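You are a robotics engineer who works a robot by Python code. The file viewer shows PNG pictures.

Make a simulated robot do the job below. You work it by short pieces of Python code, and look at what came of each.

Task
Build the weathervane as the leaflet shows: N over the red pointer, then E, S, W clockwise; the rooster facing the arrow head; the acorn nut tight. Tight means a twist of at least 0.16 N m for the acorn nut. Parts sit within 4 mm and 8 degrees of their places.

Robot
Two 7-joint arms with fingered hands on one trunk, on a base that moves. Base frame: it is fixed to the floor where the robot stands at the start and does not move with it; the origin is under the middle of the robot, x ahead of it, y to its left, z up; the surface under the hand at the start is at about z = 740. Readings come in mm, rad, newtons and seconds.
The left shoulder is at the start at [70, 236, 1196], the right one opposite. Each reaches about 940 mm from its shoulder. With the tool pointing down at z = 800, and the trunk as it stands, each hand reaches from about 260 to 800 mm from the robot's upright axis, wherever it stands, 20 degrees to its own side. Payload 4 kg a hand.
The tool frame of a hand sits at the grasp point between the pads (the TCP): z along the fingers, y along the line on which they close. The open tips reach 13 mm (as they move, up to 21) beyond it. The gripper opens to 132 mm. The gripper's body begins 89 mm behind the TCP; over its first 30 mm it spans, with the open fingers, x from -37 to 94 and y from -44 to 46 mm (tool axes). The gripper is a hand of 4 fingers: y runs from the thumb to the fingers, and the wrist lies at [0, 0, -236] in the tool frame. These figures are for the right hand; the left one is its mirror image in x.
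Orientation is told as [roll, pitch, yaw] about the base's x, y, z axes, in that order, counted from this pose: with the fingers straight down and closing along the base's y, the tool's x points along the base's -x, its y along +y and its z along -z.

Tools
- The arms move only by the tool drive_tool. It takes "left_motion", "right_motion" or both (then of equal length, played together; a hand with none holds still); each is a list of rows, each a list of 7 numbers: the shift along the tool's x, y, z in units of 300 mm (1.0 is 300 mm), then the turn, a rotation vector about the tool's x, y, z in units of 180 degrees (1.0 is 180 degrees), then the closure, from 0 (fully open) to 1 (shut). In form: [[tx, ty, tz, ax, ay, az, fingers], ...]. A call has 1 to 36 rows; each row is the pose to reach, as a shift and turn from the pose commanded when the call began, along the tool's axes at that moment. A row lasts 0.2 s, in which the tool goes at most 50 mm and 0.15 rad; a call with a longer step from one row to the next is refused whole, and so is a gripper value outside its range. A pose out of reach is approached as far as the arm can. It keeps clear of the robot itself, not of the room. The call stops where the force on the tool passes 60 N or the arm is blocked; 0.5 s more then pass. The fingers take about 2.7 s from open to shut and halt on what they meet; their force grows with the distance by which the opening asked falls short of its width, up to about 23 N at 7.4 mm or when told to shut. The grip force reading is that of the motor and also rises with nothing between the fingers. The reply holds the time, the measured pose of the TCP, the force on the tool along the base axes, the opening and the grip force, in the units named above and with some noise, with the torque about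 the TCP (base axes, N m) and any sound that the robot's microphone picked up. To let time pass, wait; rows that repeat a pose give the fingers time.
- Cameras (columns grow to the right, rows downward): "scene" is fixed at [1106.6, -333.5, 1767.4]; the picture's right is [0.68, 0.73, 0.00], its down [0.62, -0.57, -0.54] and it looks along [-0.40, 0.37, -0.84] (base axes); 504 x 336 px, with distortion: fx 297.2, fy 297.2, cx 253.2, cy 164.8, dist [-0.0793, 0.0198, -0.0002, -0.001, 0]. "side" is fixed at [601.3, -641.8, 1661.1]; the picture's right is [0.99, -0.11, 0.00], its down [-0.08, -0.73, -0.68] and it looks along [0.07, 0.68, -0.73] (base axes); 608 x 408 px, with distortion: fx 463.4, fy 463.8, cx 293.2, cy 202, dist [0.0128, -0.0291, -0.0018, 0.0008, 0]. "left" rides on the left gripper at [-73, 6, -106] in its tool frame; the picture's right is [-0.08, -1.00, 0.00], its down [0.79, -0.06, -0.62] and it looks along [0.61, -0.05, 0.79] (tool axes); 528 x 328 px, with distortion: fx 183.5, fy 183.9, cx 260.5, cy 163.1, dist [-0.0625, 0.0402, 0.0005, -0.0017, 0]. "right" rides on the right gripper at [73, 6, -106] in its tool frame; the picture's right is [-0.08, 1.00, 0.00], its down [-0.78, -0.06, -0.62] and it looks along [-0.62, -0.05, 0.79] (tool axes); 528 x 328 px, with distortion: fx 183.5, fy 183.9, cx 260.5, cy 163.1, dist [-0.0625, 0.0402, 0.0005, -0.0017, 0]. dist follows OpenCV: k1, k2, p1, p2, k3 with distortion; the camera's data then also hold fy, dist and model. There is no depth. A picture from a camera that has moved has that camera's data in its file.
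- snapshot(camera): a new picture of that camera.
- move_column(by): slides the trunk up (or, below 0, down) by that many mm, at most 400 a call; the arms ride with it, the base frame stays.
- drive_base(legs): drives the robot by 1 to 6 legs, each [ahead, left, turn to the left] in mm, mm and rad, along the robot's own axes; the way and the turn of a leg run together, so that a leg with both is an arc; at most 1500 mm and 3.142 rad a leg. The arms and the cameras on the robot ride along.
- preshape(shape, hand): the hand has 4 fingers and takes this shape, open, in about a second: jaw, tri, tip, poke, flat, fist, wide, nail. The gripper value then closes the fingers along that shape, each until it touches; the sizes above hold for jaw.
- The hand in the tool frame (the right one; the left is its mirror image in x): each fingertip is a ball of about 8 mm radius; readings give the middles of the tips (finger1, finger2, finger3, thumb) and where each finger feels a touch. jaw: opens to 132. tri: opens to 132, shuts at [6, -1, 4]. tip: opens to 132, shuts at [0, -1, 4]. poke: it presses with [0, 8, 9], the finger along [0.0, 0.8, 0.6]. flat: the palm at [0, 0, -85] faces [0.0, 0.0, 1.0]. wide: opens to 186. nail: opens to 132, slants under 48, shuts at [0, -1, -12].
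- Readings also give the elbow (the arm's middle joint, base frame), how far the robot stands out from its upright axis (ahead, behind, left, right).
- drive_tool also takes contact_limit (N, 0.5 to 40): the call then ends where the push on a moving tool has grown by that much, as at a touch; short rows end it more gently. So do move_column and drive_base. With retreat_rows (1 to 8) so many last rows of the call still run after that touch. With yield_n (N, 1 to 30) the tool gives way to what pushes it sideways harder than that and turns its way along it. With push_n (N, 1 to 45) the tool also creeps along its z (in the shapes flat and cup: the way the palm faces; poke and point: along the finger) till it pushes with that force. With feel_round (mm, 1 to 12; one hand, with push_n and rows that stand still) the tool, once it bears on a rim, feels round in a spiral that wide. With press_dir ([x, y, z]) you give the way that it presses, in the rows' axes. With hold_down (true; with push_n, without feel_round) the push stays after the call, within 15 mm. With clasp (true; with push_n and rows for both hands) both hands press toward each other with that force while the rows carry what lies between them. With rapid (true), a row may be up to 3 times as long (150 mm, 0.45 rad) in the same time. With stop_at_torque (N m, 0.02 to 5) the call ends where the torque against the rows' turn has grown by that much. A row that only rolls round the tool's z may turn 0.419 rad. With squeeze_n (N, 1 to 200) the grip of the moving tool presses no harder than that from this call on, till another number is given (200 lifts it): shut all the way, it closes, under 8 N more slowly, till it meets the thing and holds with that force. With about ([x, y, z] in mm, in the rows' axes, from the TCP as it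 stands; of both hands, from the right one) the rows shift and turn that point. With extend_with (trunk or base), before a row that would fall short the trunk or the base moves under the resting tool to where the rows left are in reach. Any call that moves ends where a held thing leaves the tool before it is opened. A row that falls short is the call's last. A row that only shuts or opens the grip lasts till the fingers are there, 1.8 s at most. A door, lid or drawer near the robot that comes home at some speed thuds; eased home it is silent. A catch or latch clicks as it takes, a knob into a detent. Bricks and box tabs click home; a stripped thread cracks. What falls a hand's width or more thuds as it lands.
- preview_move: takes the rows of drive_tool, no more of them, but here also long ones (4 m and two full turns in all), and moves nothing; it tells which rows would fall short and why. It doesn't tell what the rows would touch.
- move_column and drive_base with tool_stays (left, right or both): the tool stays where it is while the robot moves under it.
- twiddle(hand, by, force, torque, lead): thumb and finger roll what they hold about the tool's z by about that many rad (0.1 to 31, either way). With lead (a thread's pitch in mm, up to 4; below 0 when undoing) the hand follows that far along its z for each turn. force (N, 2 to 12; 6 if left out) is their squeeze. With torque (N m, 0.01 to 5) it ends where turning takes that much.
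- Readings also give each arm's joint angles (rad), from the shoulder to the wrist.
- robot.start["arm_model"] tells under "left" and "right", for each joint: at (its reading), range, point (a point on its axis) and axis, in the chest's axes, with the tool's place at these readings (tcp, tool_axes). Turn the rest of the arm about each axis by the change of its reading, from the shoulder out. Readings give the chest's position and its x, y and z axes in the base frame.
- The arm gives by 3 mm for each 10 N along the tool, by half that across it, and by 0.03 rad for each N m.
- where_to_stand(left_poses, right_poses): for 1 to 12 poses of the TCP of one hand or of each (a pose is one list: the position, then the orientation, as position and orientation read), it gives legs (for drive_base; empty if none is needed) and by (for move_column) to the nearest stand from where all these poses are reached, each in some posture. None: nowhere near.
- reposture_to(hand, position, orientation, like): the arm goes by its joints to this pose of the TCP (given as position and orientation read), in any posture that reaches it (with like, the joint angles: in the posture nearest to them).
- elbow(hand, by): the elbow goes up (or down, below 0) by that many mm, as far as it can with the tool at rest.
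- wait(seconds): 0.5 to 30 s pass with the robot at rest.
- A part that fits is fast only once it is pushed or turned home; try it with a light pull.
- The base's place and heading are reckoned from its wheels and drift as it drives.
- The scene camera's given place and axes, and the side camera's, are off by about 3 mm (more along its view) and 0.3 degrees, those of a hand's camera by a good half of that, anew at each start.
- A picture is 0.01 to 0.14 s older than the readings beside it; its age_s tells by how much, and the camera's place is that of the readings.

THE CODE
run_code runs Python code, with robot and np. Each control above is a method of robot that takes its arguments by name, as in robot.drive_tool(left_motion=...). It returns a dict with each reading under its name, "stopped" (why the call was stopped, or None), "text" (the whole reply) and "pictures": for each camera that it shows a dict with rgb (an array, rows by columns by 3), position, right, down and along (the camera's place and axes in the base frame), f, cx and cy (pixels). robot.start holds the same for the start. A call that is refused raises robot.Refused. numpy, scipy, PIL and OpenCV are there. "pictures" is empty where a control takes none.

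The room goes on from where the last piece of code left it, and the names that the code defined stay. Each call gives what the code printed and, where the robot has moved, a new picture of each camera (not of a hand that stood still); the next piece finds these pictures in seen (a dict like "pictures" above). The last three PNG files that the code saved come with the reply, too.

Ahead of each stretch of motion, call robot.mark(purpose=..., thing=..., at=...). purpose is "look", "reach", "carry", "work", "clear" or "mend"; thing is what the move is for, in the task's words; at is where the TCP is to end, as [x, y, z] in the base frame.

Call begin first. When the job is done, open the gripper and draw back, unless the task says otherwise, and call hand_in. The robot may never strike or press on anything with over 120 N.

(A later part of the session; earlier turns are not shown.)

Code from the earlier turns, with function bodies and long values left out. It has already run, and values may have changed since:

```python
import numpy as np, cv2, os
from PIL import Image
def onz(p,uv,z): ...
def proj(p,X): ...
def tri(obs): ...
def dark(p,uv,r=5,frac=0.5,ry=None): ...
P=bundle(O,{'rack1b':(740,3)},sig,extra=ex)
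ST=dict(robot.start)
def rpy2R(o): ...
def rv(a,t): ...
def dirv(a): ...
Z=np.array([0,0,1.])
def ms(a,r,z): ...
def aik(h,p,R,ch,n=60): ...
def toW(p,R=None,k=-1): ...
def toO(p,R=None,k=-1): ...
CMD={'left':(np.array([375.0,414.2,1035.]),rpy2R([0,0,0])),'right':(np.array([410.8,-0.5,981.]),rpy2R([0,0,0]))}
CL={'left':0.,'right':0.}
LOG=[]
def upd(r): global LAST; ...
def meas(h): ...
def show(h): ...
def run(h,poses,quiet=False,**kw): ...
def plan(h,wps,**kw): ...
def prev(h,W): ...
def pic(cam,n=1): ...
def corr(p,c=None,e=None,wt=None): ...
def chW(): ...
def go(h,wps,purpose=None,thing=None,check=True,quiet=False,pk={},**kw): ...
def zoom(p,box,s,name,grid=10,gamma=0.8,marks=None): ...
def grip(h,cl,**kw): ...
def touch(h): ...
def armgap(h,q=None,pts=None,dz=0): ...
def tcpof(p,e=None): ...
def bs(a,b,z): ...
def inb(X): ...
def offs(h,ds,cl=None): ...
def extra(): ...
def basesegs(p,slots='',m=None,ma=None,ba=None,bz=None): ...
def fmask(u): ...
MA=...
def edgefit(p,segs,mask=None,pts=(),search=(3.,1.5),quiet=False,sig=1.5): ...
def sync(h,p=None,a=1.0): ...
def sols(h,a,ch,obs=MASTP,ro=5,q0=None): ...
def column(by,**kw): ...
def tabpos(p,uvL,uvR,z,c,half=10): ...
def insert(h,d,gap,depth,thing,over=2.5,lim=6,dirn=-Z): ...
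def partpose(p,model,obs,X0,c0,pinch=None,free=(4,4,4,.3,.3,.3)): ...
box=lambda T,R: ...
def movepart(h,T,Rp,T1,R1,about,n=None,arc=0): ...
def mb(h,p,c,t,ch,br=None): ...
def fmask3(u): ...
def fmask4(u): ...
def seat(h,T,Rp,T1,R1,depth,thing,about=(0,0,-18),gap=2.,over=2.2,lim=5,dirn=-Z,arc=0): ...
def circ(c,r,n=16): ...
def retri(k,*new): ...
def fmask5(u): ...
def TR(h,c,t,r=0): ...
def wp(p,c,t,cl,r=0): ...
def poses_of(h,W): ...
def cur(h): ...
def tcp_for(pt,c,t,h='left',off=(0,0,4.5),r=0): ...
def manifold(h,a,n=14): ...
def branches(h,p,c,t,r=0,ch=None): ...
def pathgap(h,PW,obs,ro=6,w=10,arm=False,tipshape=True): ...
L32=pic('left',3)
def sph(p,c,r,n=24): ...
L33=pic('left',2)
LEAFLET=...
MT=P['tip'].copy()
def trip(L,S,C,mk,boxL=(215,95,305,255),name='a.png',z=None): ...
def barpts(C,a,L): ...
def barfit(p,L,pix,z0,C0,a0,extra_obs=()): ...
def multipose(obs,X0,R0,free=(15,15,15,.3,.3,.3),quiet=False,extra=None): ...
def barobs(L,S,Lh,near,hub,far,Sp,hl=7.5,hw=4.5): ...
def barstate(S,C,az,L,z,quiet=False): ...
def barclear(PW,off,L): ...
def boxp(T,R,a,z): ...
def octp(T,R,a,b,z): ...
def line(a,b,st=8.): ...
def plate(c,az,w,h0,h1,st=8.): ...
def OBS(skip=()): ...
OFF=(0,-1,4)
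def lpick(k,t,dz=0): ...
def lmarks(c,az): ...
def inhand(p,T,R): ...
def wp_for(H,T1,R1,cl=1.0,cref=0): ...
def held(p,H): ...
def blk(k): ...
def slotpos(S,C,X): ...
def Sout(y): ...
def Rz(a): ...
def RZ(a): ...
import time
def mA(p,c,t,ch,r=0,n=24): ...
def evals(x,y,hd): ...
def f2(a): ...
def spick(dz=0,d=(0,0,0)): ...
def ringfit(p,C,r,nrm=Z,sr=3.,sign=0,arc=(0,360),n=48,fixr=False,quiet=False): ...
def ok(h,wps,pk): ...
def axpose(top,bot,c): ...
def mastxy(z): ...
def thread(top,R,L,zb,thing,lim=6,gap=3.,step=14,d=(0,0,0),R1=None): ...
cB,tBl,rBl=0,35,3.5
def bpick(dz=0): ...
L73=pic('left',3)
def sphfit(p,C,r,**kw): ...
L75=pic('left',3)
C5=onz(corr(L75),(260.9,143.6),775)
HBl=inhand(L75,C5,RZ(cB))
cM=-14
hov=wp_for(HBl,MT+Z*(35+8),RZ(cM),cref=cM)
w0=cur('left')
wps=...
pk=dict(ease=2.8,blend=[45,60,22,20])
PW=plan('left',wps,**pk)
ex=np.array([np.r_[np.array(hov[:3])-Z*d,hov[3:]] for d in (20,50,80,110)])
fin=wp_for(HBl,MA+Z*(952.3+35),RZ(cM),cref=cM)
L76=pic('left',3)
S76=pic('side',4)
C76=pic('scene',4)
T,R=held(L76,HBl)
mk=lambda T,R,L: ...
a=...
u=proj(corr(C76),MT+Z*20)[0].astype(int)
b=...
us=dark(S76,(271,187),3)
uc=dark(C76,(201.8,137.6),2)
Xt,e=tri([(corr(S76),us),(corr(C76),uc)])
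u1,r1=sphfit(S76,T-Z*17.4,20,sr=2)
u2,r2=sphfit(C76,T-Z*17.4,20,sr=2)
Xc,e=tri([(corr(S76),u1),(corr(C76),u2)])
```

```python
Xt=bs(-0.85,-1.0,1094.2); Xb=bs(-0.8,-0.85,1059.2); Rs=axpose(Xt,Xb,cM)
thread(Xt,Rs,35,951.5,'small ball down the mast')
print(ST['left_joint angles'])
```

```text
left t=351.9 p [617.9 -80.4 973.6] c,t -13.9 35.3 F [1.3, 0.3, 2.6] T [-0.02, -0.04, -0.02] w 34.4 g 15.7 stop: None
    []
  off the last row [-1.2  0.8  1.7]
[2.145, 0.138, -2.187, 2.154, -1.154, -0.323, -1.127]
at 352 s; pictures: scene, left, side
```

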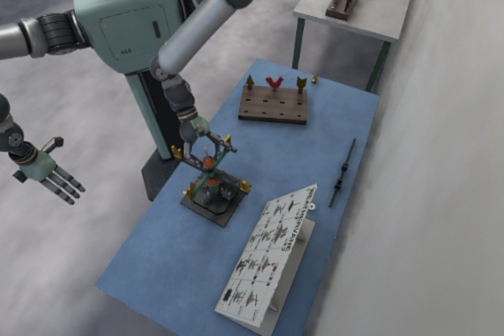

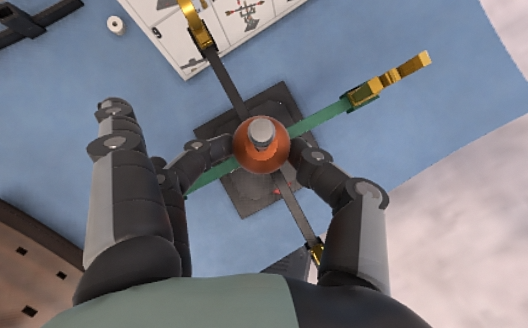

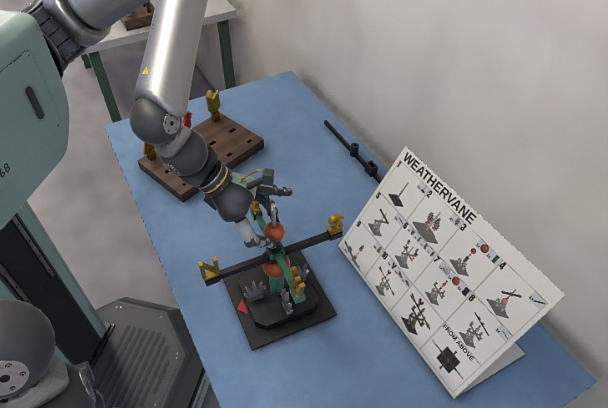

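```python
robot.mark(purpose='clear',thing='small ball',at=[float(a) for a in meas('left')[0]])
grip('left',0.53); sync('left')
L77=pic('left',3); S77=pic('side',3); C77=pic('scene',4)
obs=[]
for p,uv in ((L73,(313.3,22.2)),(L33,(400.5,127.4)),(L32,(381,127)),(L77,(115.7,25))):
    try:
        C,r=ringfit(p,onz(corr(p),uv,750),4.4,sign=1,sr=1.5); obs.append((corr(p),proj(corr(p),C)[0]))
    except Exception as ex: print(ex)
Xw,e=tri(obs); print(Xw.round(1),np.round(e,1).tolist())
ims=[]
for p in (L73,L33,L77):
    u=proj(corr(p),Xw-Z*5)[0].astype(int); u[1]=max(u[1],25); ims.append(zoom(p,(u[0]-25,u[1]-25,u[0]+25,u[1]+25),9,None,marks=proj(corr(p),circ(Xw,14)+circ(Xw*[1,1,0]+Z*740,14))))
Image.fromarray(np.hstack(ims)).save('a.png')
zoom(L73,(290,0,528,180),4,'b.png',grid=20,marks=proj(corr(L73),LEAFLET))
print(LEAFLET.shape,LEAFLET.min(0),LEAFLET.max(0))
```

```text
left t=353.6 p [618.3 -81.6 971.9] c,t -14.1 35.2 F [1.0, -0.5, -1.2] T [-0.02, -0.01, -0.01] w 61.3 g 0.0 stop: None
{'left_fingertips': [[-24.0, 100.4, -9.7], [-0.3, 39.0, 4.5], [23.2, 99.0, -9.0], [-0.3, -40.0, 2.6]]} {}
  sync [-0.8 -0.4  0. ] [ 5.2 -2.1 -0.9]
  ring [907.78 147.79 750.  ] r 4.39 uv [312.88  21.97] n 48 med 0.10
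  ring [906.48 148.74 750.  ] r 4.45 uv [400.59 127.59] n 48 med 0.09
  ring [907.17 147.67 750.  ] r 4.44 uv [381.36 127.01] n 48 med 0.10
  ring [907.49 147.68 750.  ] r 4.04 uv [113.91  22.89] n 48 med 0.08
[907.5 147.8 749.6] [[-0.2, 0.6], [1.0, -0.6], [-0.4, -0.2], [0.1, 0.2]]
(320, 3) [ 782.18097403 -349.9558905   741.19629773] [1082.18654373   94.89679112 1006.00152016]
at 354 s; pictures: scene, left, side, a.png, b.png
```

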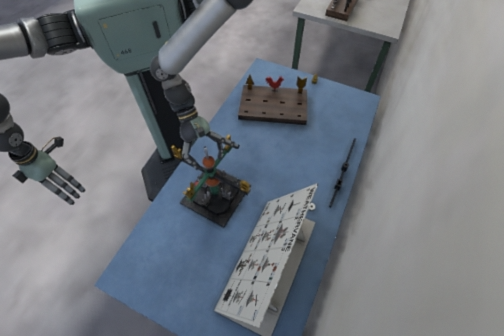

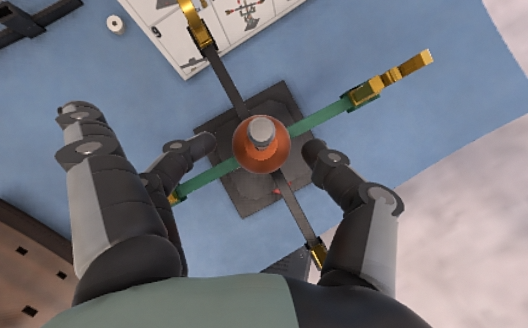

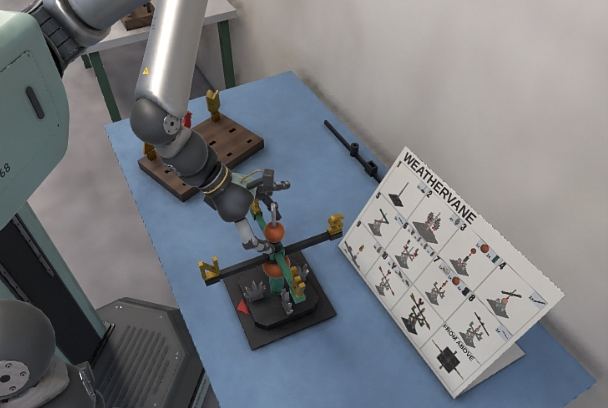

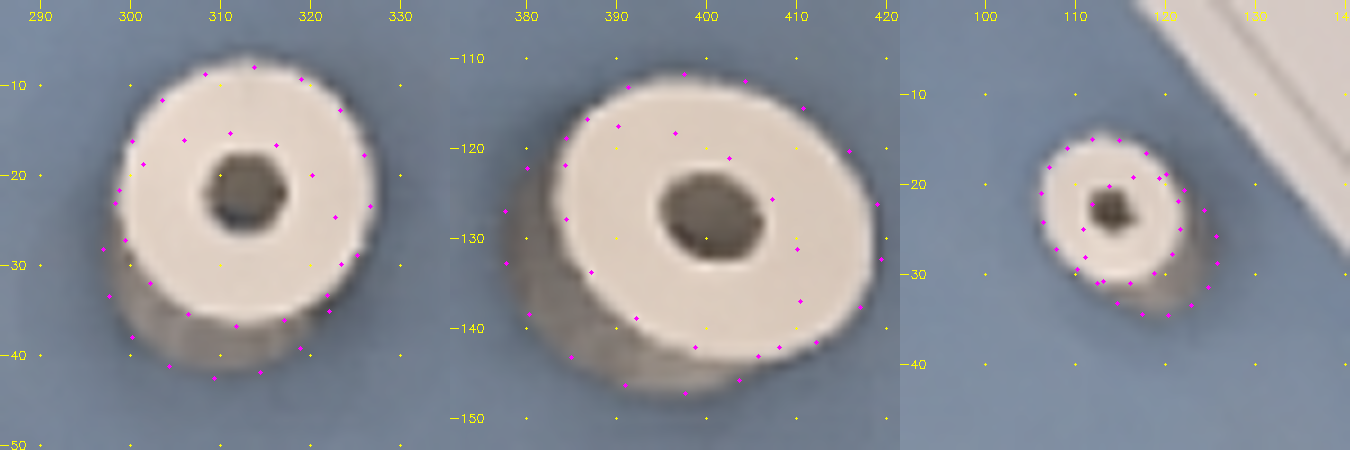

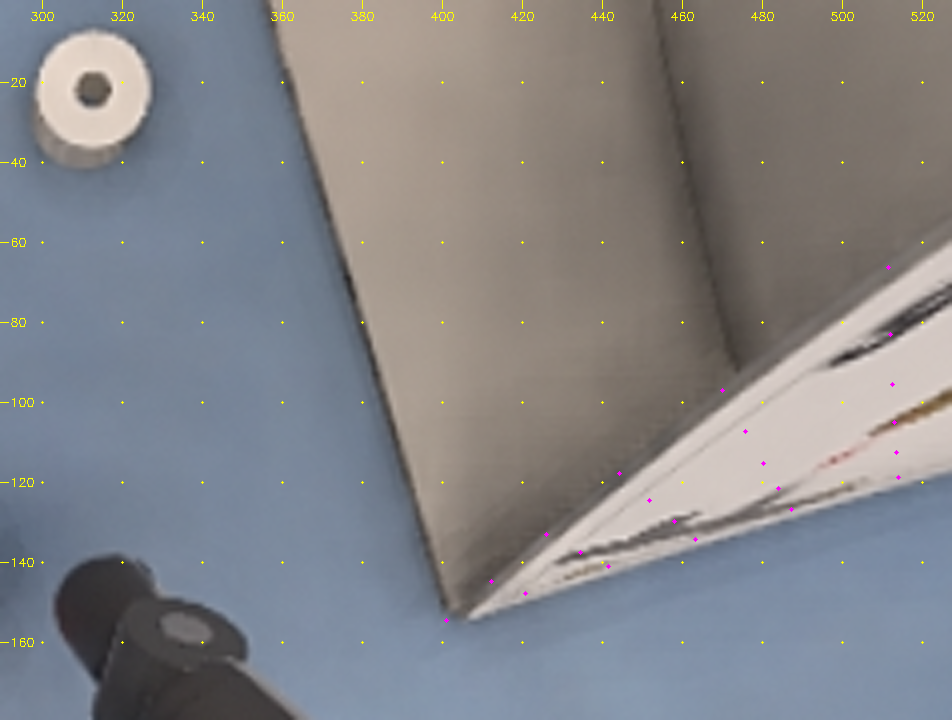

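```python
P['washer']=np.array([907.6,147.8,749.8])
LEAFLET=np.r_[LEAFLET,np.array(line(P['lfBL'],P['lfTL'],6))]
cW,tWs,rW=-18,24,3.5
def wpick(dz=0): return tcp_for(np.r_[P['washer'][:2],749+dz],cW,tWs,off=OFF,r=rW)
w0=cur('left')
wps=[wp(w0[:3]+Z*30-dirv(w0[3])*12,w0[3],w0[4],.53,w0[6]),wp(w0[:3]+Z*62-dirv(w0[3])*45,w0[3],w0[4],.53,w0[6]),wp((650,70,1035),-15,33,.58,rW),wp((800,185,900),cW,28,.62,rW),wp(wpick(75)+[-12,14,0],cW,tWs,.65,rW),wp(wpick(35),cW,tWs,.65,rW)]
pk=dict(ease=2.5,blend=[15,25,60,70,25,20])
PW=plan('left',wps,**pk); print(pathgap('left',PW,OBS())); fin=wp(wpick(0),cW,tWs,.66,rW); print(pathgap('left',np.r_[PW,[fin]],LEAFLET)); prev('left',np.r_[PW,[fin]])
Q,m,E,J=aik('left',fin[:3],TR('left',cW,tWs,rW),chW(),24)
for q,mm,e in zip(Q,m,E):
    if q[6]<0: print(q.round(2),round(mm,2),e.round(),armgap('left',q,LEAFLET),armgap('left',q,OBS()[:-len(LEAFLET)]))
```

```text
[12, 13, 33, 22, 31, 57, 65, 76, 85, 105, 115, 94, 76, 56, 34, 29, 34, 33]
[227, 245, 275, 261, 242, 225, 206, 182, 156, 134, 115, 94, 76, 56, 34, 29, 34, 33, 39]
19 rows: every row is in reach
left fingertips at the last pose, as now bent (base frame): [[955.0, 231.0, 776.0], [922.0, 178.0, 750.0], [916.0, 244.0, 757.0], [896.0, 104.0, 747.0]]
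[ 1.18  0.69 -1.52  0.95 -0.83 -0.27 -2.98] 0.02 [ 556.  317. 1135.] [385, 114, 73, 47, 39] [272, 197, 168, 170, 169]
[ 1.37  0.66 -1.95  0.99 -0.7  -0.1  -2.73] 0.27 [ 569.  305. 1173.] [382, 112, 73, 47, 39] [282, 185, 168, 170, 169]
[ 1.49  0.61 -2.25  1.02 -0.57  0.01 -2.54] 0.31 [ 578.  289. 1199.] [379, 112, 73, 47, 39] [286, 178, 168, 170, 169]
[ 1.57  0.54 -2.49  1.05 -0.45  0.08 -2.37] 0.07 [ 583.  270. 1218.] [376, 114, 73, 47, 39] [287, 175, 168, 170, 169]
[ 1.54 -0.07  2.39  1.02  0.57  0.01 -1.14] 0.18 [ 564.  100. 1208.] [350, 112, 73, 46, 38] [189, 158, 168, 169, 169]
[ 1.45 -0.14  2.15  0.99  0.7  -0.1  -0.94] 0.26 [ 554.   83. 1184.] [347, 106, 73, 46, 38] [164, 141, 167, 169, 168]
[ 1.32 -0.21  1.81  0.95  0.83 -0.27 -0.69] 0.2 [ 538.   70. 1147.] [344, 97, 73, 46, 38] [131, 114, 165, 169, 168]
at 354 s; pictures: scene, side
```

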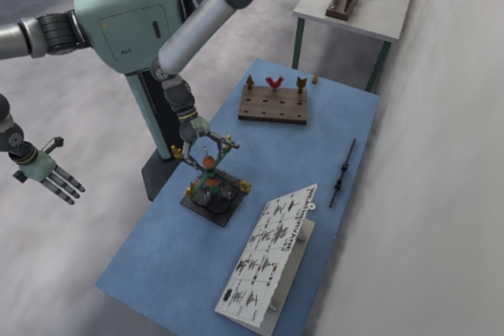

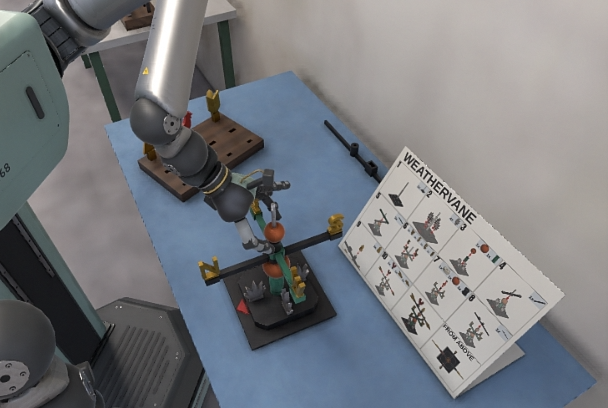

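```python
rW=4.5
wps=[wp(w0[:3]+Z*30-dirv(w0[3])*12,w0[3],w0[4],.53,w0[6]),wp(w0[:3]+Z*62-dirv(w0[3])*48,w0[3],w0[4],.53,w0[6]),wp((645,70,1035),-15,33,.58,rW),wp((800,190,900),cW,28,.62,rW),wp(wpick(72)+[-12,16,0],cW,tWs,.65,rW),wp(wpick(32),cW,tWs,.65,rW)]
go('left',wps,'reach','white washer',pk=pk)
print(ST['left_joint angles'])
L78=pic('left',3); S78=pic('side',4)
Cw,rw=ringfit(L78,P['washer'],14,sign=-1,sr=4); Cw2,_=ringfit(L78,Cw,4.4,sign=1,sr=2)
zoom(L78,(225,105,300,175),11,'a.png',marks=proj(corr(L78),circ(Cw,14)+circ(Cw*[1,1,0]+Z*740,14)+circ(Cw*[1,1,0]+Z*740,4.4,8)))
```

```text
left t=358.2 p [906.6 148.1 784.2] c,t -18.2 24.1 F [-0.5, 0.8, -0.3] T [-0.03, 0.03, 0.01] w 45.9 g 0.0 stop: None
[1.548, 0.663, -2.178, 1.117, -0.675, -0.051, -2.573]
  ring [907.67 147.02 749.8 ] r 14.02 uv [261.73 142.06] n 48 med 0.11
  ring [907.74 147.01 749.8 ] r 4.25 uv [261.73 141.98] n 48 med 0.10
at 358 s; pictures: scene, left, side, a.png
```

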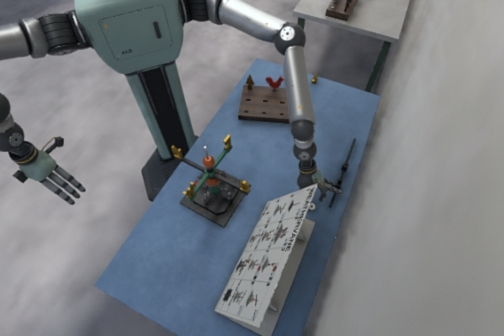

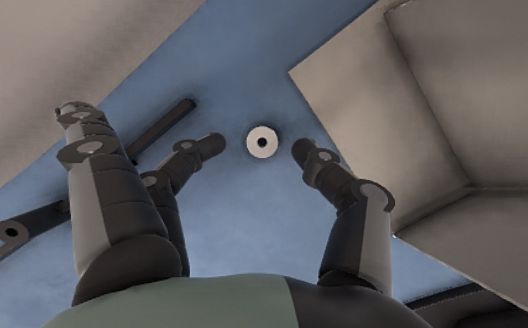

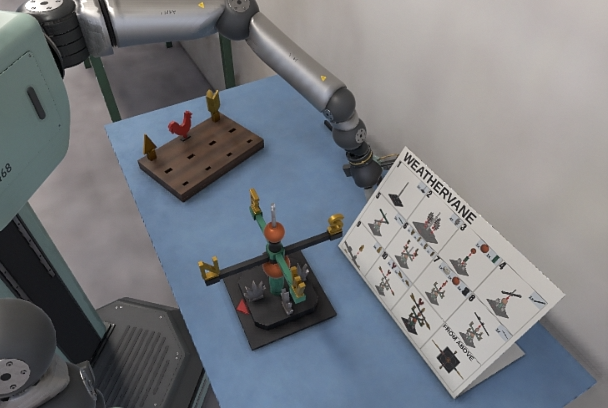

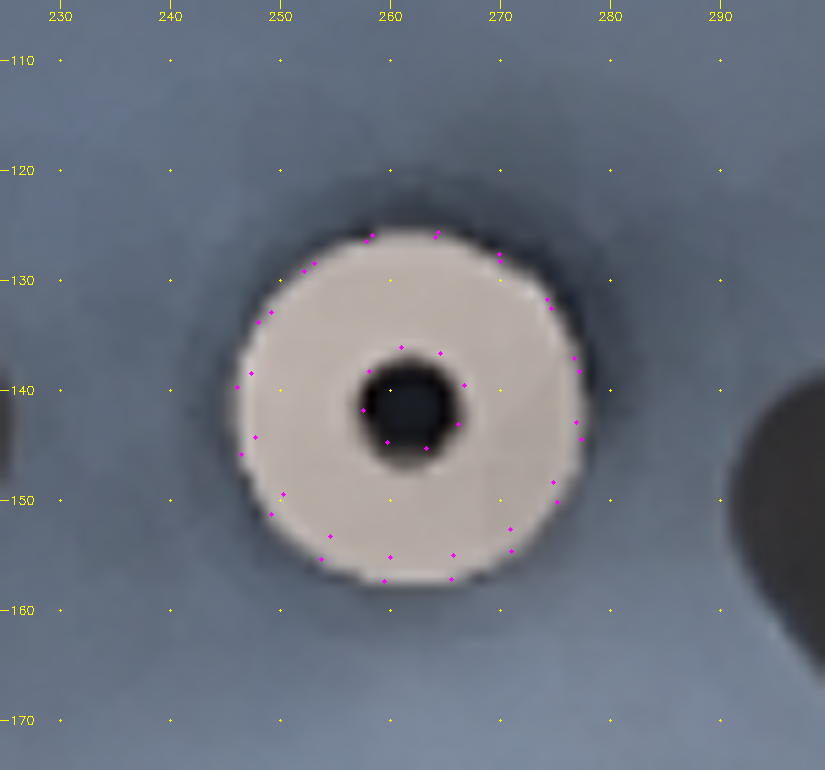

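```python
P['washer']=Cw; sync('left')
tgt=wp(wpick(-0.8),cW,tWs,.67,rW); w0=cur('left'); d=np.array(tgt[:3])-w0[:3]; print(d.round(1))
ds=[d*[1,1,0]*min(1,(i+1)/2)+Z*z for i,z in enumerate((-6,-16,-25,d[2]+3,d[2]+1,d[2],d[2]))]
robot.mark(purpose='reach',thing='white washer',at=[float(a) for a in toO(tgt[:3])])
run('left',offs('left',ds,.67),contact_limit=2.5); touch('left')
L79=pic('left',3); C2,_=ringfit(L79,Cw,14,sign=-1,sr=3)
pt,Rt=tcpof(L79); e=pt+Rt@np.array(OFF)-C2; print('pinch rel. washer top',e.round(1))
print([(pt+Rt@np.array(f)).round(1) for f in ST['left_fingertips']])
```

```text
sync [ 0.3 -0.8 -0.5] [-0.1 -0.5 -3.9]
[ -0.3   0.1 -32.3]
left t=360.2 p [906.  147.8 758.7] c,t -18.2 24.1 F [0.1, -0.8, 0.4] T [-0.03, 0.0, 0.0] w 42.9 g 0.1 stop: stopped in row 5 (left hand): the force on the tool changed by as much as was asked; the commanded pose now lies on the row's line, as far along as the tool got
{'left_fingertips': [[-22.5, 101.8, -12.2], [0.1, 29.7, 5.5], [22.8, 99.3, -9.2], [0.4, -31.3, 3.6]]} {}
  ring [907.79 146.95 749.8 ] r 13.93 uv [260.18 145.79] n 48 med 0.10
pinch rel. washer top [-0.4 -0.2  4.2]
[array([951.9, 238.1, 785.8]), array([917.4, 175.8, 754.9]), array([913.5, 249.7, 764.5]), array([897.4, 118.2, 751.8])]
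at 360 s; pictures: scene, left, side
```

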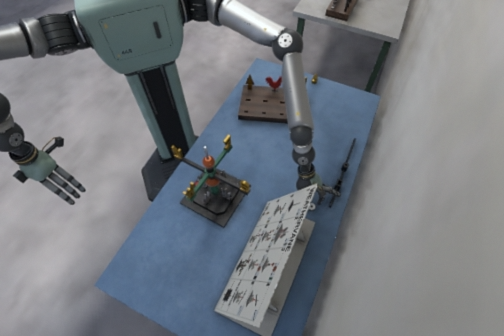

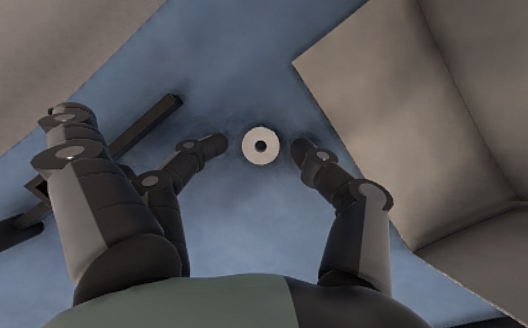

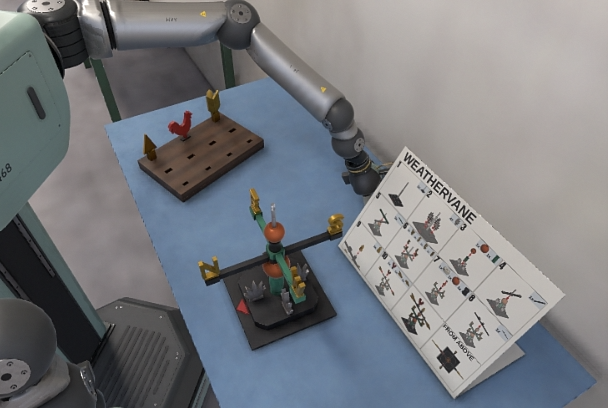

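```python
print(LAST['text'])
for l in LOG:
    if 'left_fingertips' in l and l['left_position'][2]<770:
        p,R=toW(np.array(l['left_position']),rpy2R(l['left_orientation']))
        print(round(l['clock'],1),p.round(1),[round((p+R@np.array(f))[2],1) for f in l['left_fingertips']],l['left_contact_force'],l.get('left_touch'),(l['stopped'] or '')[:30])
zoom(L79,(170,100,400,230),5,'a.png',gamma=.6,grid=20)
```

```text
clock: 360.2
left_position: [907.7, 142.5, 758.7]
left_orientation: [0.086, -0.418, -0.361]
left_contact_force: [0.1, -0.8, 0.4]
left_torque: [-0.03, 0.0, 0.0]
left_width: 42.9
left_grip_force: 0.1
left_shape: tip
left_fingertips: [[-22.5, 101.8, -12.2], [0.1, 29.7, 5.5], [22.8, 99.3, -9.2], [0.4, -31.3, 3.6]]
left_joint angles: [1.491, 0.637, -2.182, 1.061, -0.632, -0.045, -2.58]
left_elbow: [580.7, 297.6, 1196.0]
right_position: [398.0, -481.7, 1009.3]
right_orientation: [-0.001, -0.001, -1.219]
right_contact_force: [-0.2, 0.7, 0.5]
right_torque: [0.0, 0.01, 0.03]
right_width: 132.3
right_grip_force: 0.0
right_shape: jaw
right_fingertips: [[23.2, 74.0, 4.9], [-0.2, 73.1, 4.2], [-22.9, 74.4, 5.2], [-0.2, -75.1, 3.9]]
right_joint angles: [2.33, 1.075, -2.271, 2.0, -1.422, 0.297, 1.695]
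right_elbow: [119.6, -545.5, 1353.8]
left joints allow a turn about the tool's z of: [0.698, -6.283]
trunk travel left (down, up): [-720.0, 220.0]
robot x, y, heading: [95.1, 20.8, -0.348]
stands out: [765.0, 288.0, 502.0, 612.0]
chest position: [98.6, 22.8, 1241.0]
chest axes: [[0.9396, -0.3424, -0.0037], [0.3424, 0.9396, 0.0002], [0.0034, -0.0015, 1.0]]
stopped in row 5 (left hand): the force on the tool changed by as much as was asked; the commanded pose now lies on the row's line, as far along as the tool got
162.6 [843.7 248.4 768. ] [np.float64(802.3), np.float64(769.8), np.float64(766.6), np.float64(760.5)] [-0.5, 0.1, 0.0] None 
164.3 [843.7 248.3 768. ] [np.float64(797.1), np.float64(768.3), np.float64(762.3), np.float64(761.7)] [0.3, -0.4, 0.9] [None, [-0.3, 26.3, 4.4], None, [-0.8, -28.2, 4.1]] 
189.8 [712.5 532.8 756. ] [np.float64(752.0), np.float64(752.2), np.float64(751.9), np.float64(751.8)] [-1.3, -0.5, 2.8] [None, None, None, [0.7, -20.6, 13.3]] 
191.1 [712.7 533.9 754.3] [np.float64(750.1), np.float64(750.0), np.float64(749.5), np.float64(751.4)] [1.2, 0.8, 3.9] [[-22.3, 4.5, 5.4], [-0.4, 4.6, 4.5], [23.3, 4.1, 4.9], [-0.9, -9.0, 5.5]] 
212.0 [490.4 201.7 755.7] [np.float64(752.0), np.float64(750.8), np.float64(751.6), np.float64(750.9)] [0.1, -0.4, 0.0] None 
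213.5 [490.4 201.8 755.6] [np.float64(750.4), np.float64(750.8), np.float64(751.1), np.float64(752.6)] [0.0, 0.7, -0.4] [[-22.8, 4.6, 5.4], [0.4, 4.6, 4.7], [22.7, 4.7, 5.5], [-0.4, -7.0, 2.4]] 
317.3 [712.3 772.5 758.2] [np.float64(791.8), np.float64(756.7), np.float64(761.3), np.float64(753.1)] [0.1, -0.3, 0.6] None 
318.8 [713.9 771.4 757.6] [np.float64(783.6), np.float64(757.3), np.float64(753.2), np.float64(753.9)] [-0.5, -0.4, -0.8] [None, [-0.6, 9.8, 3.7], None, [0.0, -14.9, 3.2]] 
340.3 [774.7 191.6 761.5] [np.float64(789.3), np.float64(759.7), np.float64(762.5), np.float64(757.5)] [-0.1, 0.3, 0.1] None 
342.0 [772.7 191.  761. ] [np.float64(784.3), np.float64(758.3), np.float64(761.0), np.float64(756.4)] [0.4, 0.0, -0.6] [None, [-0.2, 17.4, 3.4], None, [-0.3, -21.0, 3.2]] 
360.2 [906.  147.8 758.7] [np.float64(786.9), np.float64(756.0), np.float64(765.6), np.float64(752.8)] [0.1, -0.8, 0.4] None stopped in row 5 (left hand):
at 360 s; pictures: a.png
```

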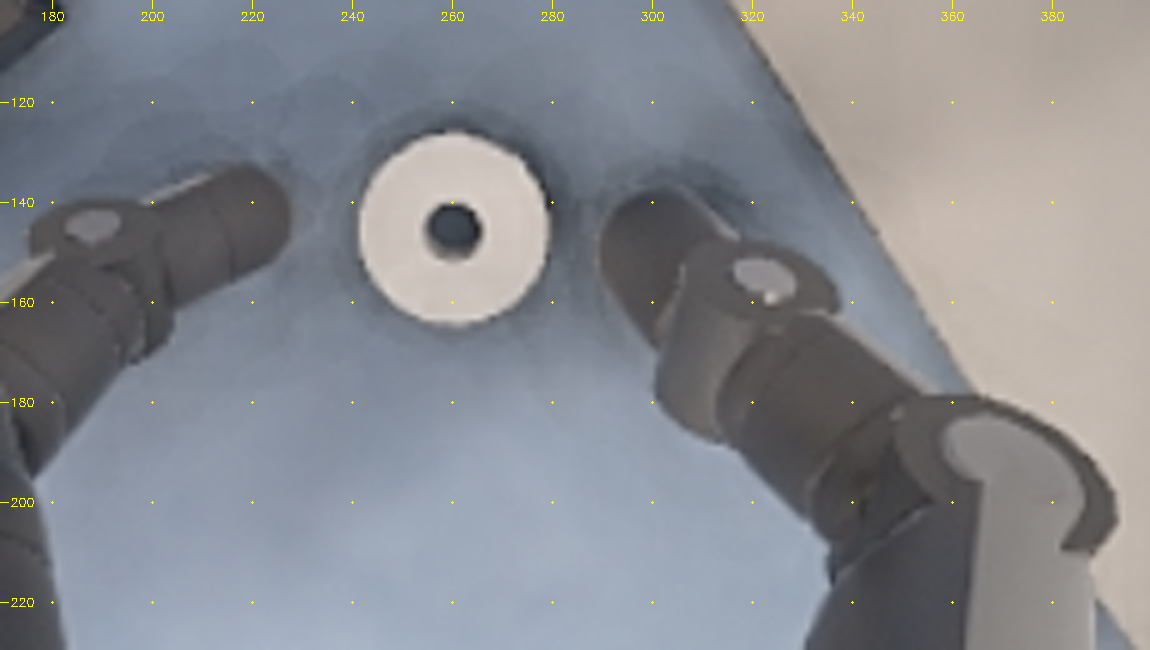

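```python
p,R=toW(*CMD['left']); th=p+R@np.array([0,-24,3.]); D=rv(dirv(cW),np.radians(-2.7))
p1=th+D@(p-th)+np.array([0.3,0.2,0]); R1=D@R
robot.mark(purpose='reach',thing='white washer: pinch',at=[float(a) for a in toO(p1-Z*1.5)])
pd=[float(a) for a in R.T@(-Z)]
run('left',[(p1,R1,.72)]*4,push_n=3,press_dir=pd); extra(); touch('left')
pm,Rm=toW(*meas('left')); print([round((pm+Rm@np.array(f))[2],1) for f in ST['left_fingertips']])
p,R=toW(*CMD['left'])
run('left',[(p,R,1.0)],push_n=3,press_dir=[float(a) for a in R.T@(-Z)],squeeze_n=10); extra(); touch('left')
pm,Rm=toW(*meas('left')); print([round((pm+Rm@np.array(f))[2],1) for f in ST['left_fingertips']])
L80=pic('left',3); C3,_=ringfit(L80,C2,4.3,sign=1,sr=3)
zoom(L80,(215,110,310,185),9,'a.png',marks=proj(corr(L80),circ(C3,14)+circ(C3*[1,1,0]+Z*740,4.3,8)))
```

```text
left t=361.5 p [907.2 148.4 755.5] c,t -18.1 24.1 F [0.1, 1.1, 4.9] T [-0.1, 0.03, -0.06] w 38.0 g 0.0 stop: None
    ['left_mean force: [0.02, 0.77, 3.06]']
{'left_fingertips': [[-22.5, 101.8, -12.2], [-0.2, 28.2, 5.3], [23.0, 102.3, -12.6], [0.2, -27.3, 3.1]], 'left_touch': [None, None, None, [5.9, -30.8, 14.2]]} {}
[np.float64(778.4), np.float64(751.5), np.float64(760.2), np.float64(751.9)]
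left t=363.2 p [907.  148.5 756.5] c,t -18.3 24.0 F [0.4, -0.2, 3.2] T [-0.03, -0.02, -0.02] w 23.0 g 4.9 stop: None
    []
{'left_fingertips': [[-22.9, 92.0, -4.4], [0.3, 17.1, 5.1], [23.0, 93.1, -3.5], [0.1, -20.8, 3.1]], 'left_touch': [None, [2.5, 12.8, 7.2], None, [2.3, -16.2, 8.4]]} {}
[np.float64(772.2), np.float64(752.2), np.float64(752.7), np.float64(753.1)]
  ring [906.38 147.01 749.8 ] r 4.29 uv [259.78 146.89] n 48 med 0.20
at 363 s; pictures: scene, left, side, a.png
```

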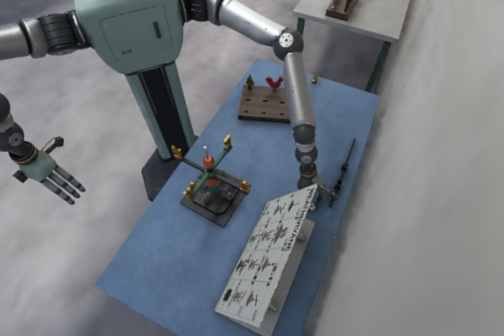

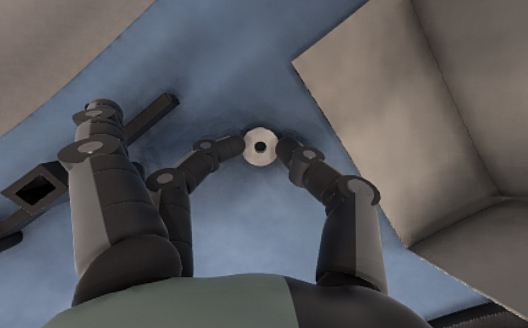

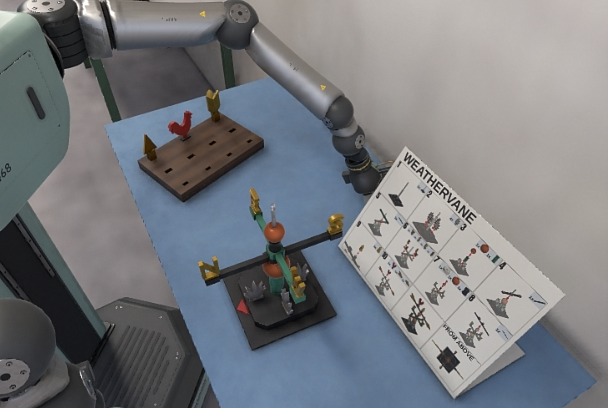

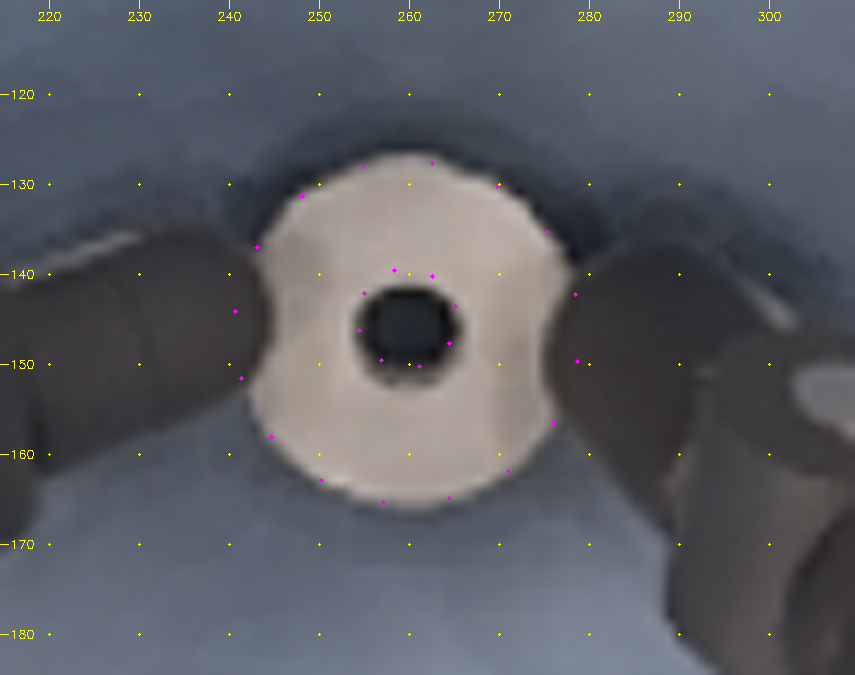

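```python
robot.mark(purpose='carry',thing='white washer',at=[float(a) for a in meas('left')[0]+Z*11])
run('left',offs('left',[Z*4,Z*11])); touch('left')
def wstate(p):
    pt,Rt=tcpof(p); X=onz(corr(p),(259.8,146.9),pt[2]-7); C,r=ringfit(p,X,4.3,sign=1,sr=3); 
    g=p['f32'].mean(2)[120:175,258:263].mean(1); d=np.diff(g); return np.argmax(d[:15])+120.5,np.argmin(d[40:])+160.5
L81=pic('left',2); t1=robot.snapshot(camera='left').get('clock'); print(wstate(L81))
time.sleep(2.0)
L82=pic('left',2); print(wstate(L82))
ims=[zoom(p,(232,120,288,175),8,None) for p in (L80,L81,L82)]; Image.fromarray(np.hstack(ims)).save('a.png')
```

```text
left t=364.5 p [905.8 149.  765.9] c,t -18.3 24.0 F [-0.2, -0.1, -0.2] T [0.02, -0.05, 0.0] w 9.6 g 0.0 stop: stopped in row 2 (left hand): the held thing left the tool; the commanded pose is now the measured one
{'left_fingertips': [[-22.6, 102.3, -11.9], [-0.2, 10.4, 5.2], [22.9, 103.3, -12.6], [-0.6, -14.3, 2.7]]} {}
  ring [908.67 146.08 757.86] r 3.10 uv [261.04 144.45] n 46 med 0.24
(np.float64(127.5), np.float64(162.5))
  ring [908.66 146.08 757.86] r 3.10 uv [261.04 144.47] n 46 med 0.22
(np.float64(127.5), np.float64(162.5))
at 365 s; pictures: scene, left, side, a.png
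```

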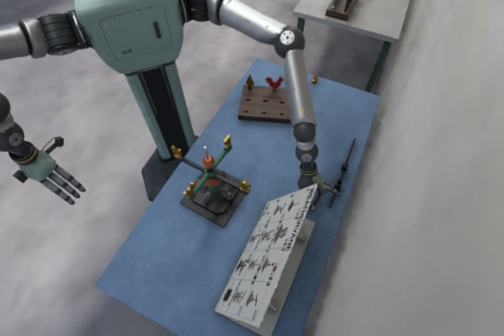

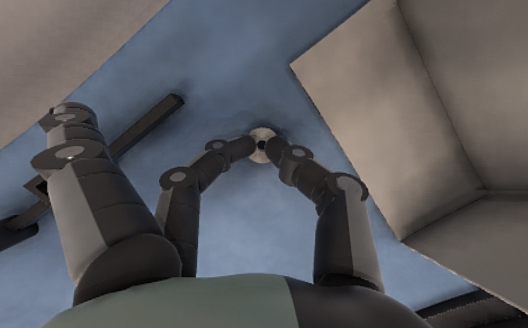

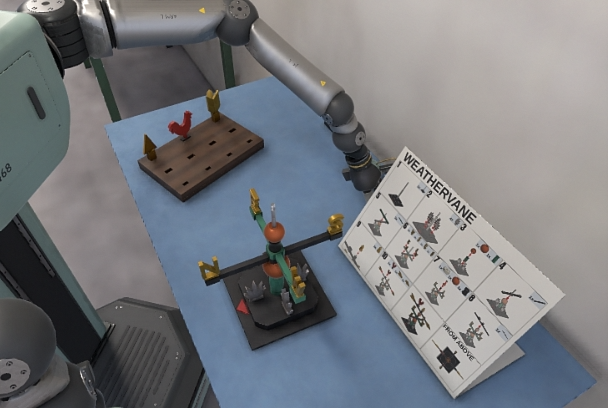

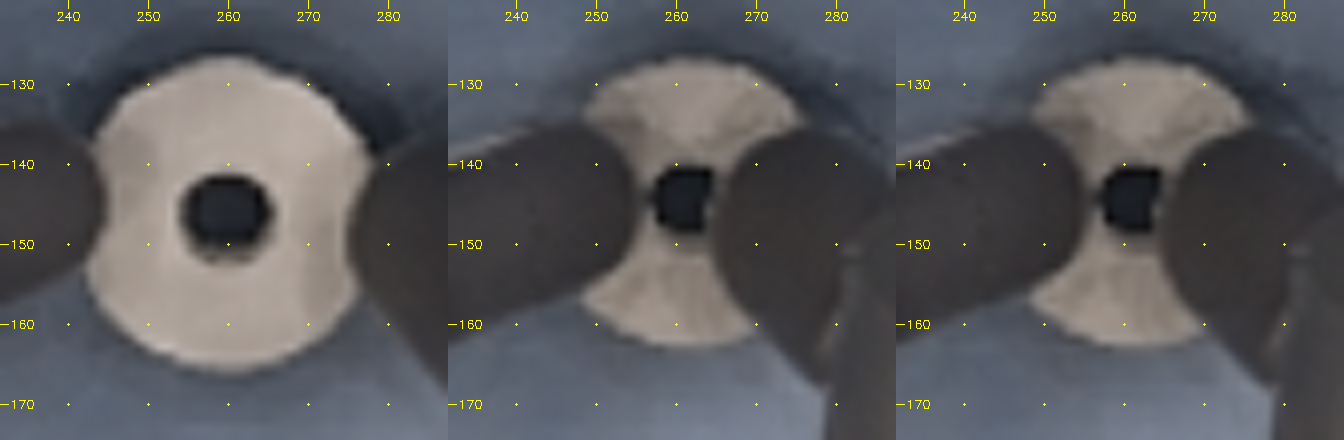

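```python
robot.mark(purpose='mend',thing='white washer: take the nail pinch',at=[float(a) for a in meas('left')[0]+Z*14])
run('left',offs('left',[Z*6,Z*14],0.88))
upd(robot.preshape(shape='nail',hand='left')); CL['left']=0; show('left'); print(ST['left_fingertips'])
L83=pic('left',3); C4,_=ringfit(L83,C3,14,sign=-1,sr=3)
for t in (12,16,20,24): print(t,[branches('left',np.array([907,147,742]),c,t) for c in(-18,-8,2)],[pathgap('left',[wp((907,147,742),c,t,.7,0)],LEAFLET)[0] for c in(-18,-8,2)])
```

```text
left t=365.4 p [905.9 149.4 780.1] c,t -18.3 24.0 F [0.0, 0.3, 0.4] T [0.02, 0.0, -0.02] w 15.9 g 0.1 stop: None
left t=366.3 p [906.  149.2 779.6] c,t -18.3 24.0 F [0.6, 0.3, 0.3] T [-0.03, 0.0, -0.01] w 131.8 g 0.0 stop: None
[[-22.6, 102.3, -11.9], [-0.4, 72.6, 6.3], [24.3, 102.4, -12.5], [0.0, -73.5, 4.7]]
  ring [906.46 146.   749.8 ] r 13.93 uv [262.39 142.65] n 48 med 0.10
12 [' 0.32/ 0.64', ' 0.40/ 0.65', ' 0.39/ 0.66'] [39, 32, 26]
16 [' 0.35/ 0.70', ' 0.44/ 0.72', ' 0.57/ 0.68'] [42, 37, 29]
20 [' 0.37/ 0.74', ' 0.48/ 0.72', ' 0.61/ 0.69'] [44, 37, 31]
24 [' 0.40/ 0.75', ' 0.51/ 0.73', ' 0.62/ 0.69'] [46, 38, 30]
at 366 s; pictures: scene, left, side
```

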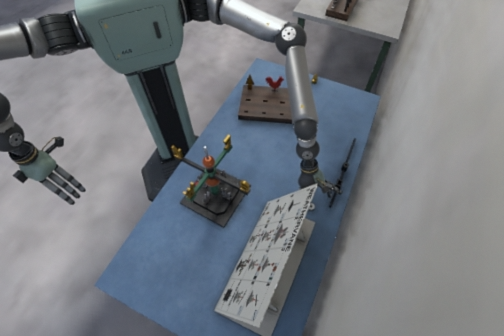

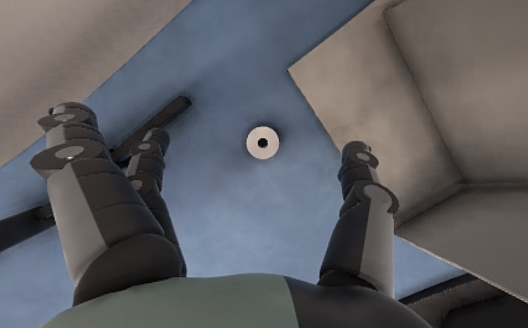

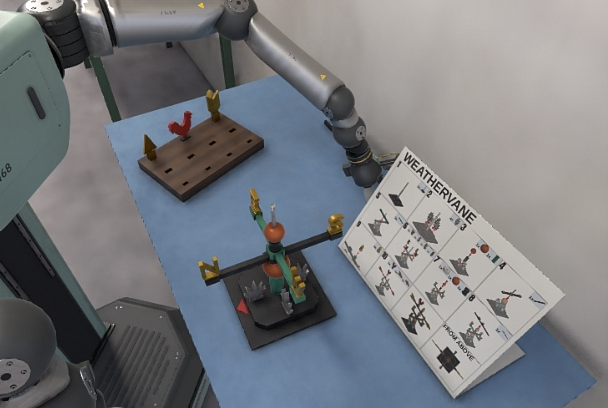

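```python
P['washer']=C4
for t in (2,4,6,8,10):
    w=[wp(tcp_for(np.r_[C4[:2],765],-18,t,off=(0,-1,-10),r=1.5),-18,t,.7,1.5),wp(tcp_for(np.r_[C4[:2],747],-18,t,off=(0,-1,-10),r=1.5),-18,t,.7,1.5)]
    print(t,[branches('left',np.array(w[1][:3]),c,t) for c in(-25,-18,-8)],pathgap('left',w,LEAFLET),ok('left',w,{}))
    Q,m,E,J=aik('left',w[1][:3],TR('left',-18,t,1.5),chW(),40)
    for q,mm,e in zip(Q,m,E):
        if q[6]<0 and q[2]<0 and mm>.1: print('    ',q.round(2),round(mm,2),e.round(),armgap('left',q,LEAFLET))
```

```text
2 ['   none   ', '   none   ', '   none   '] [10, 11] (6, 'left hand would fall short: row 5, 6 (row 5: joint 3 at its end (1 is at the shoulder); short by 14.0 mm and 0.07 rad; the last po')
Traceback (most recent call last):
  File "code166", line 7, in <module>
    for q,mm,e in zip(Q,m,E):
                  ~~~^^^^^^^
TypeError: 'NoneType' object is not iterable
at 366 s; pictures: scene, side
```

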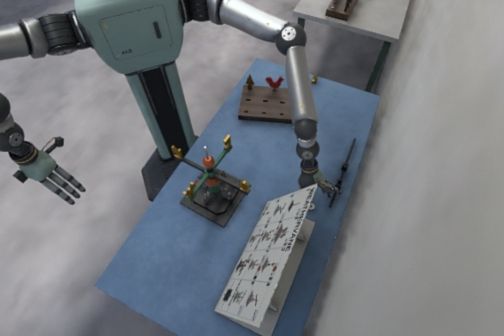

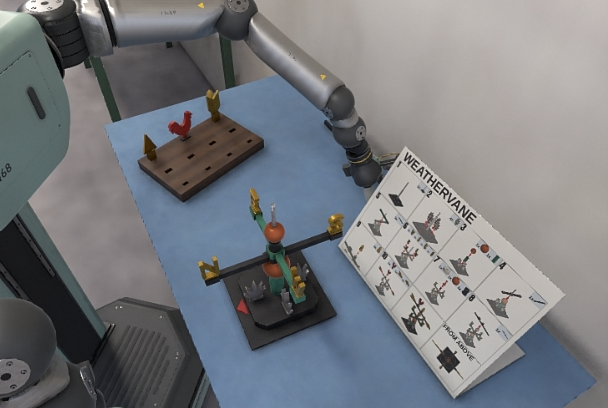

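```python
for t in (8,10,12,14):
  for c in (-18,-10):
    w=[wp(tcp_for(np.r_[C4[:2],765],c,t,off=(0,-1,-10),r=1.5),c,t,.7,1.5),wp(tcp_for(np.r_[C4[:2],745],c,t,off=(0,-1,-10),r=1.5),c,t,.7,1.5)]
    print(t,c,branches('left',np.array(w[1][:3]),c,t),pathgap('left',w,LEAFLET),ok('left',w,{}))
    Q,m,E,J=aik('left',w[1][:3],TR('left',c,t,1.5),chW(),40)
    if len(m):
      for q,mm,e in zip(Q,m,E):
        if q[6]<0 and q[2]<0 and mm>.1: print('    ',q.round(2),round(mm,2),e.round(),armgap('left',q,LEAFLET))
```

```text
8 -18 -1.00/ 0.51 [25, 24] (5, 'every row is in reach')
8 -10 -1.00/ 0.52 [22, 20] (5, 'every row is in reach')
10 -18  0.16/ 0.59 [29, 30] (5, 'every row is in reach')
     [ 1.34  0.28 -2.43  0.36 -0.71  0.6  -2.57] 0.14 [ 570.  183. 1141.] [324, 52, 31, 31, 35]
10 -10  0.14/ 0.60 [25, 25] (5, 'every row is in reach')
     [ 1.35  0.27 -2.46  0.36 -0.71  0.6  -2.41] 0.11 [ 570.  179. 1141.] [324, 51, 26, 26, 32]
12 -18  0.32/ 0.63 [33, 34] (4, 'every row is in reach')
     [ 1.31  0.31 -2.12  0.31 -0.86  0.4  -2.82] 0.18 [ 569.  186. 1136.] [324, 54, 36, 34, 36]
     [ 1.35  0.34 -2.23  0.43 -0.79  0.43 -2.69] 0.31 [ 574.  199. 1148.] [328, 57, 36, 34, 36]
     [ 1.38  0.35 -2.34  0.5  -0.71  0.46 -2.59] 0.22 [ 576.  205. 1156.] [331, 60, 36, 34, 36]
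     [ 1.41  0.35 -2.44  0.56 -0.64  0.49 -2.49] 0.13 [ 578.  207. 1164.] [333, 62, 36, 34, 36]
12 -10  0.35/ 0.63 [28, 29] (5, 'every row is in reach')
     [ 1.31  0.29 -2.16  0.32 -0.86  0.4  -2.65] 0.29 [ 569.  183. 1137.] [324, 52, 31, 29, 32]
     [ 1.35  0.33 -2.27  0.44 -0.79  0.43 -2.52] 0.29 [ 574.  195. 1149.] [328, 55, 31, 29, 32]
     [ 1.39  0.34 -2.38  0.51 -0.71  0.46 -2.42] 0.18 [ 576.  200. 1157.] [330, 58, 31, 29, 32]
14 -18  0.34/ 0.66 [35, 38] (4, 'every row is in reach')
     [ 1.32  0.4  -1.99  0.48 -0.86  0.24 -2.85] 0.16 [ 574.  218. 1147.] [333, 63, 42, 37, 36]
     [ 1.36  0.41 -2.14  0.55 -0.79  0.3  -2.72] 0.28 [ 577.  222. 1155.] [336, 65, 42, 37, 36]
     [ 1.4   0.41 -2.26  0.6  -0.71  0.35 -2.61] 0.3 [ 578.  223. 1164.] [338, 67, 41, 37, 36]
     [ 1.43  0.4  -2.38  0.64 -0.64  0.39 -2.51] 0.19 [ 580.  222. 1171.] [339, 69, 41, 37, 36]
14 -10  0.39/ 0.67 [31, 32] (5, 'every row is in reach')
     [ 1.29  0.37 -1.84  0.39 -0.94  0.13 -2.83] 0.17 [ 571.  206. 1138.] [328, 59, 36, 32, 32]
     [ 1.33  0.39 -2.03  0.49 -0.86  0.23 -2.67] 0.33 [ 575.  213. 1148.] [332, 60, 36, 32, 32]
     [ 1.37  0.39 -2.18  0.55 -0.79  0.3  -2.54] 0.38 [ 577.  215. 1157.] [334, 62, 36, 32, 32]
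     [ 1.41  0.39 -2.31  0.61 -0.71  0.35 -2.43] 0.25 [ 579.  216. 1165.] [336, 64, 36, 32, 32]
     [ 1.44  0.38 -2.43  0.65 -0.64  0.39 -2.33] 0.14 [ 580.  215. 1173.] [337, 67, 36, 32, 32]
at 366 s; pictures: scene, side
```

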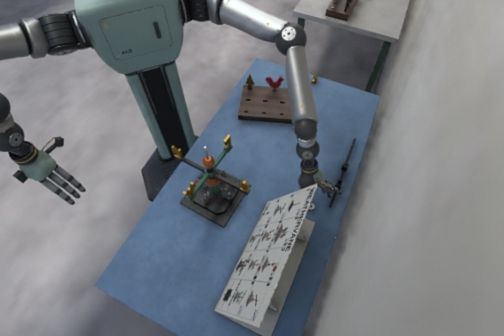

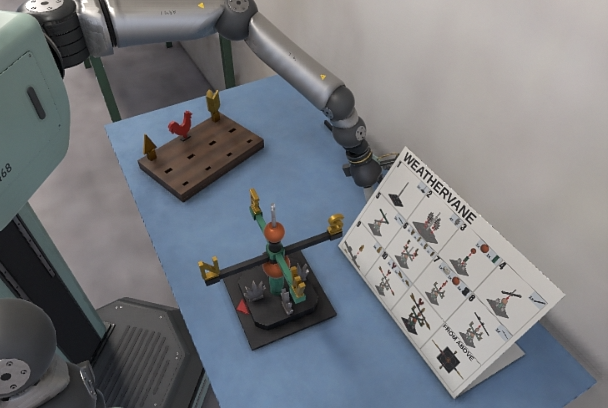

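```python
E1,E2=P['shend1'],P['shend2']; print(E1,E2)
def rodpts(a,b,z0=740,z1=750,w=4):
    d=(b-a)*[1,1,0]; az=np.degrees(np.arctan2(d[1],d[0])); o=[]
    for c in (a,b,(a+b)/2,(a*.25+b*.75),(a*.1+b*.9)):
        for s in(-1,1):
            for z in (z0,z1): o.append(np.r_[c[:2],z]+dirv(az+90)*w*s)
    return o
a=zoom(L79,(110,80,200,170),7,None,gamma=.6,marks=proj(corr(L79),rodpts(E1,E2))); b=zoom(L33,(280,30,370,120),7,None,gamma=.6,marks=proj(corr(L33),rodpts(E1,E2)))
Image.fromarray(np.hstack([a,b])).save('a.png')
```

```text
[826.62609588 531.85481409 747.75119275] [958.96188426 199.15917372 743.4662672 ]
at 366 s; pictures: a.png
```

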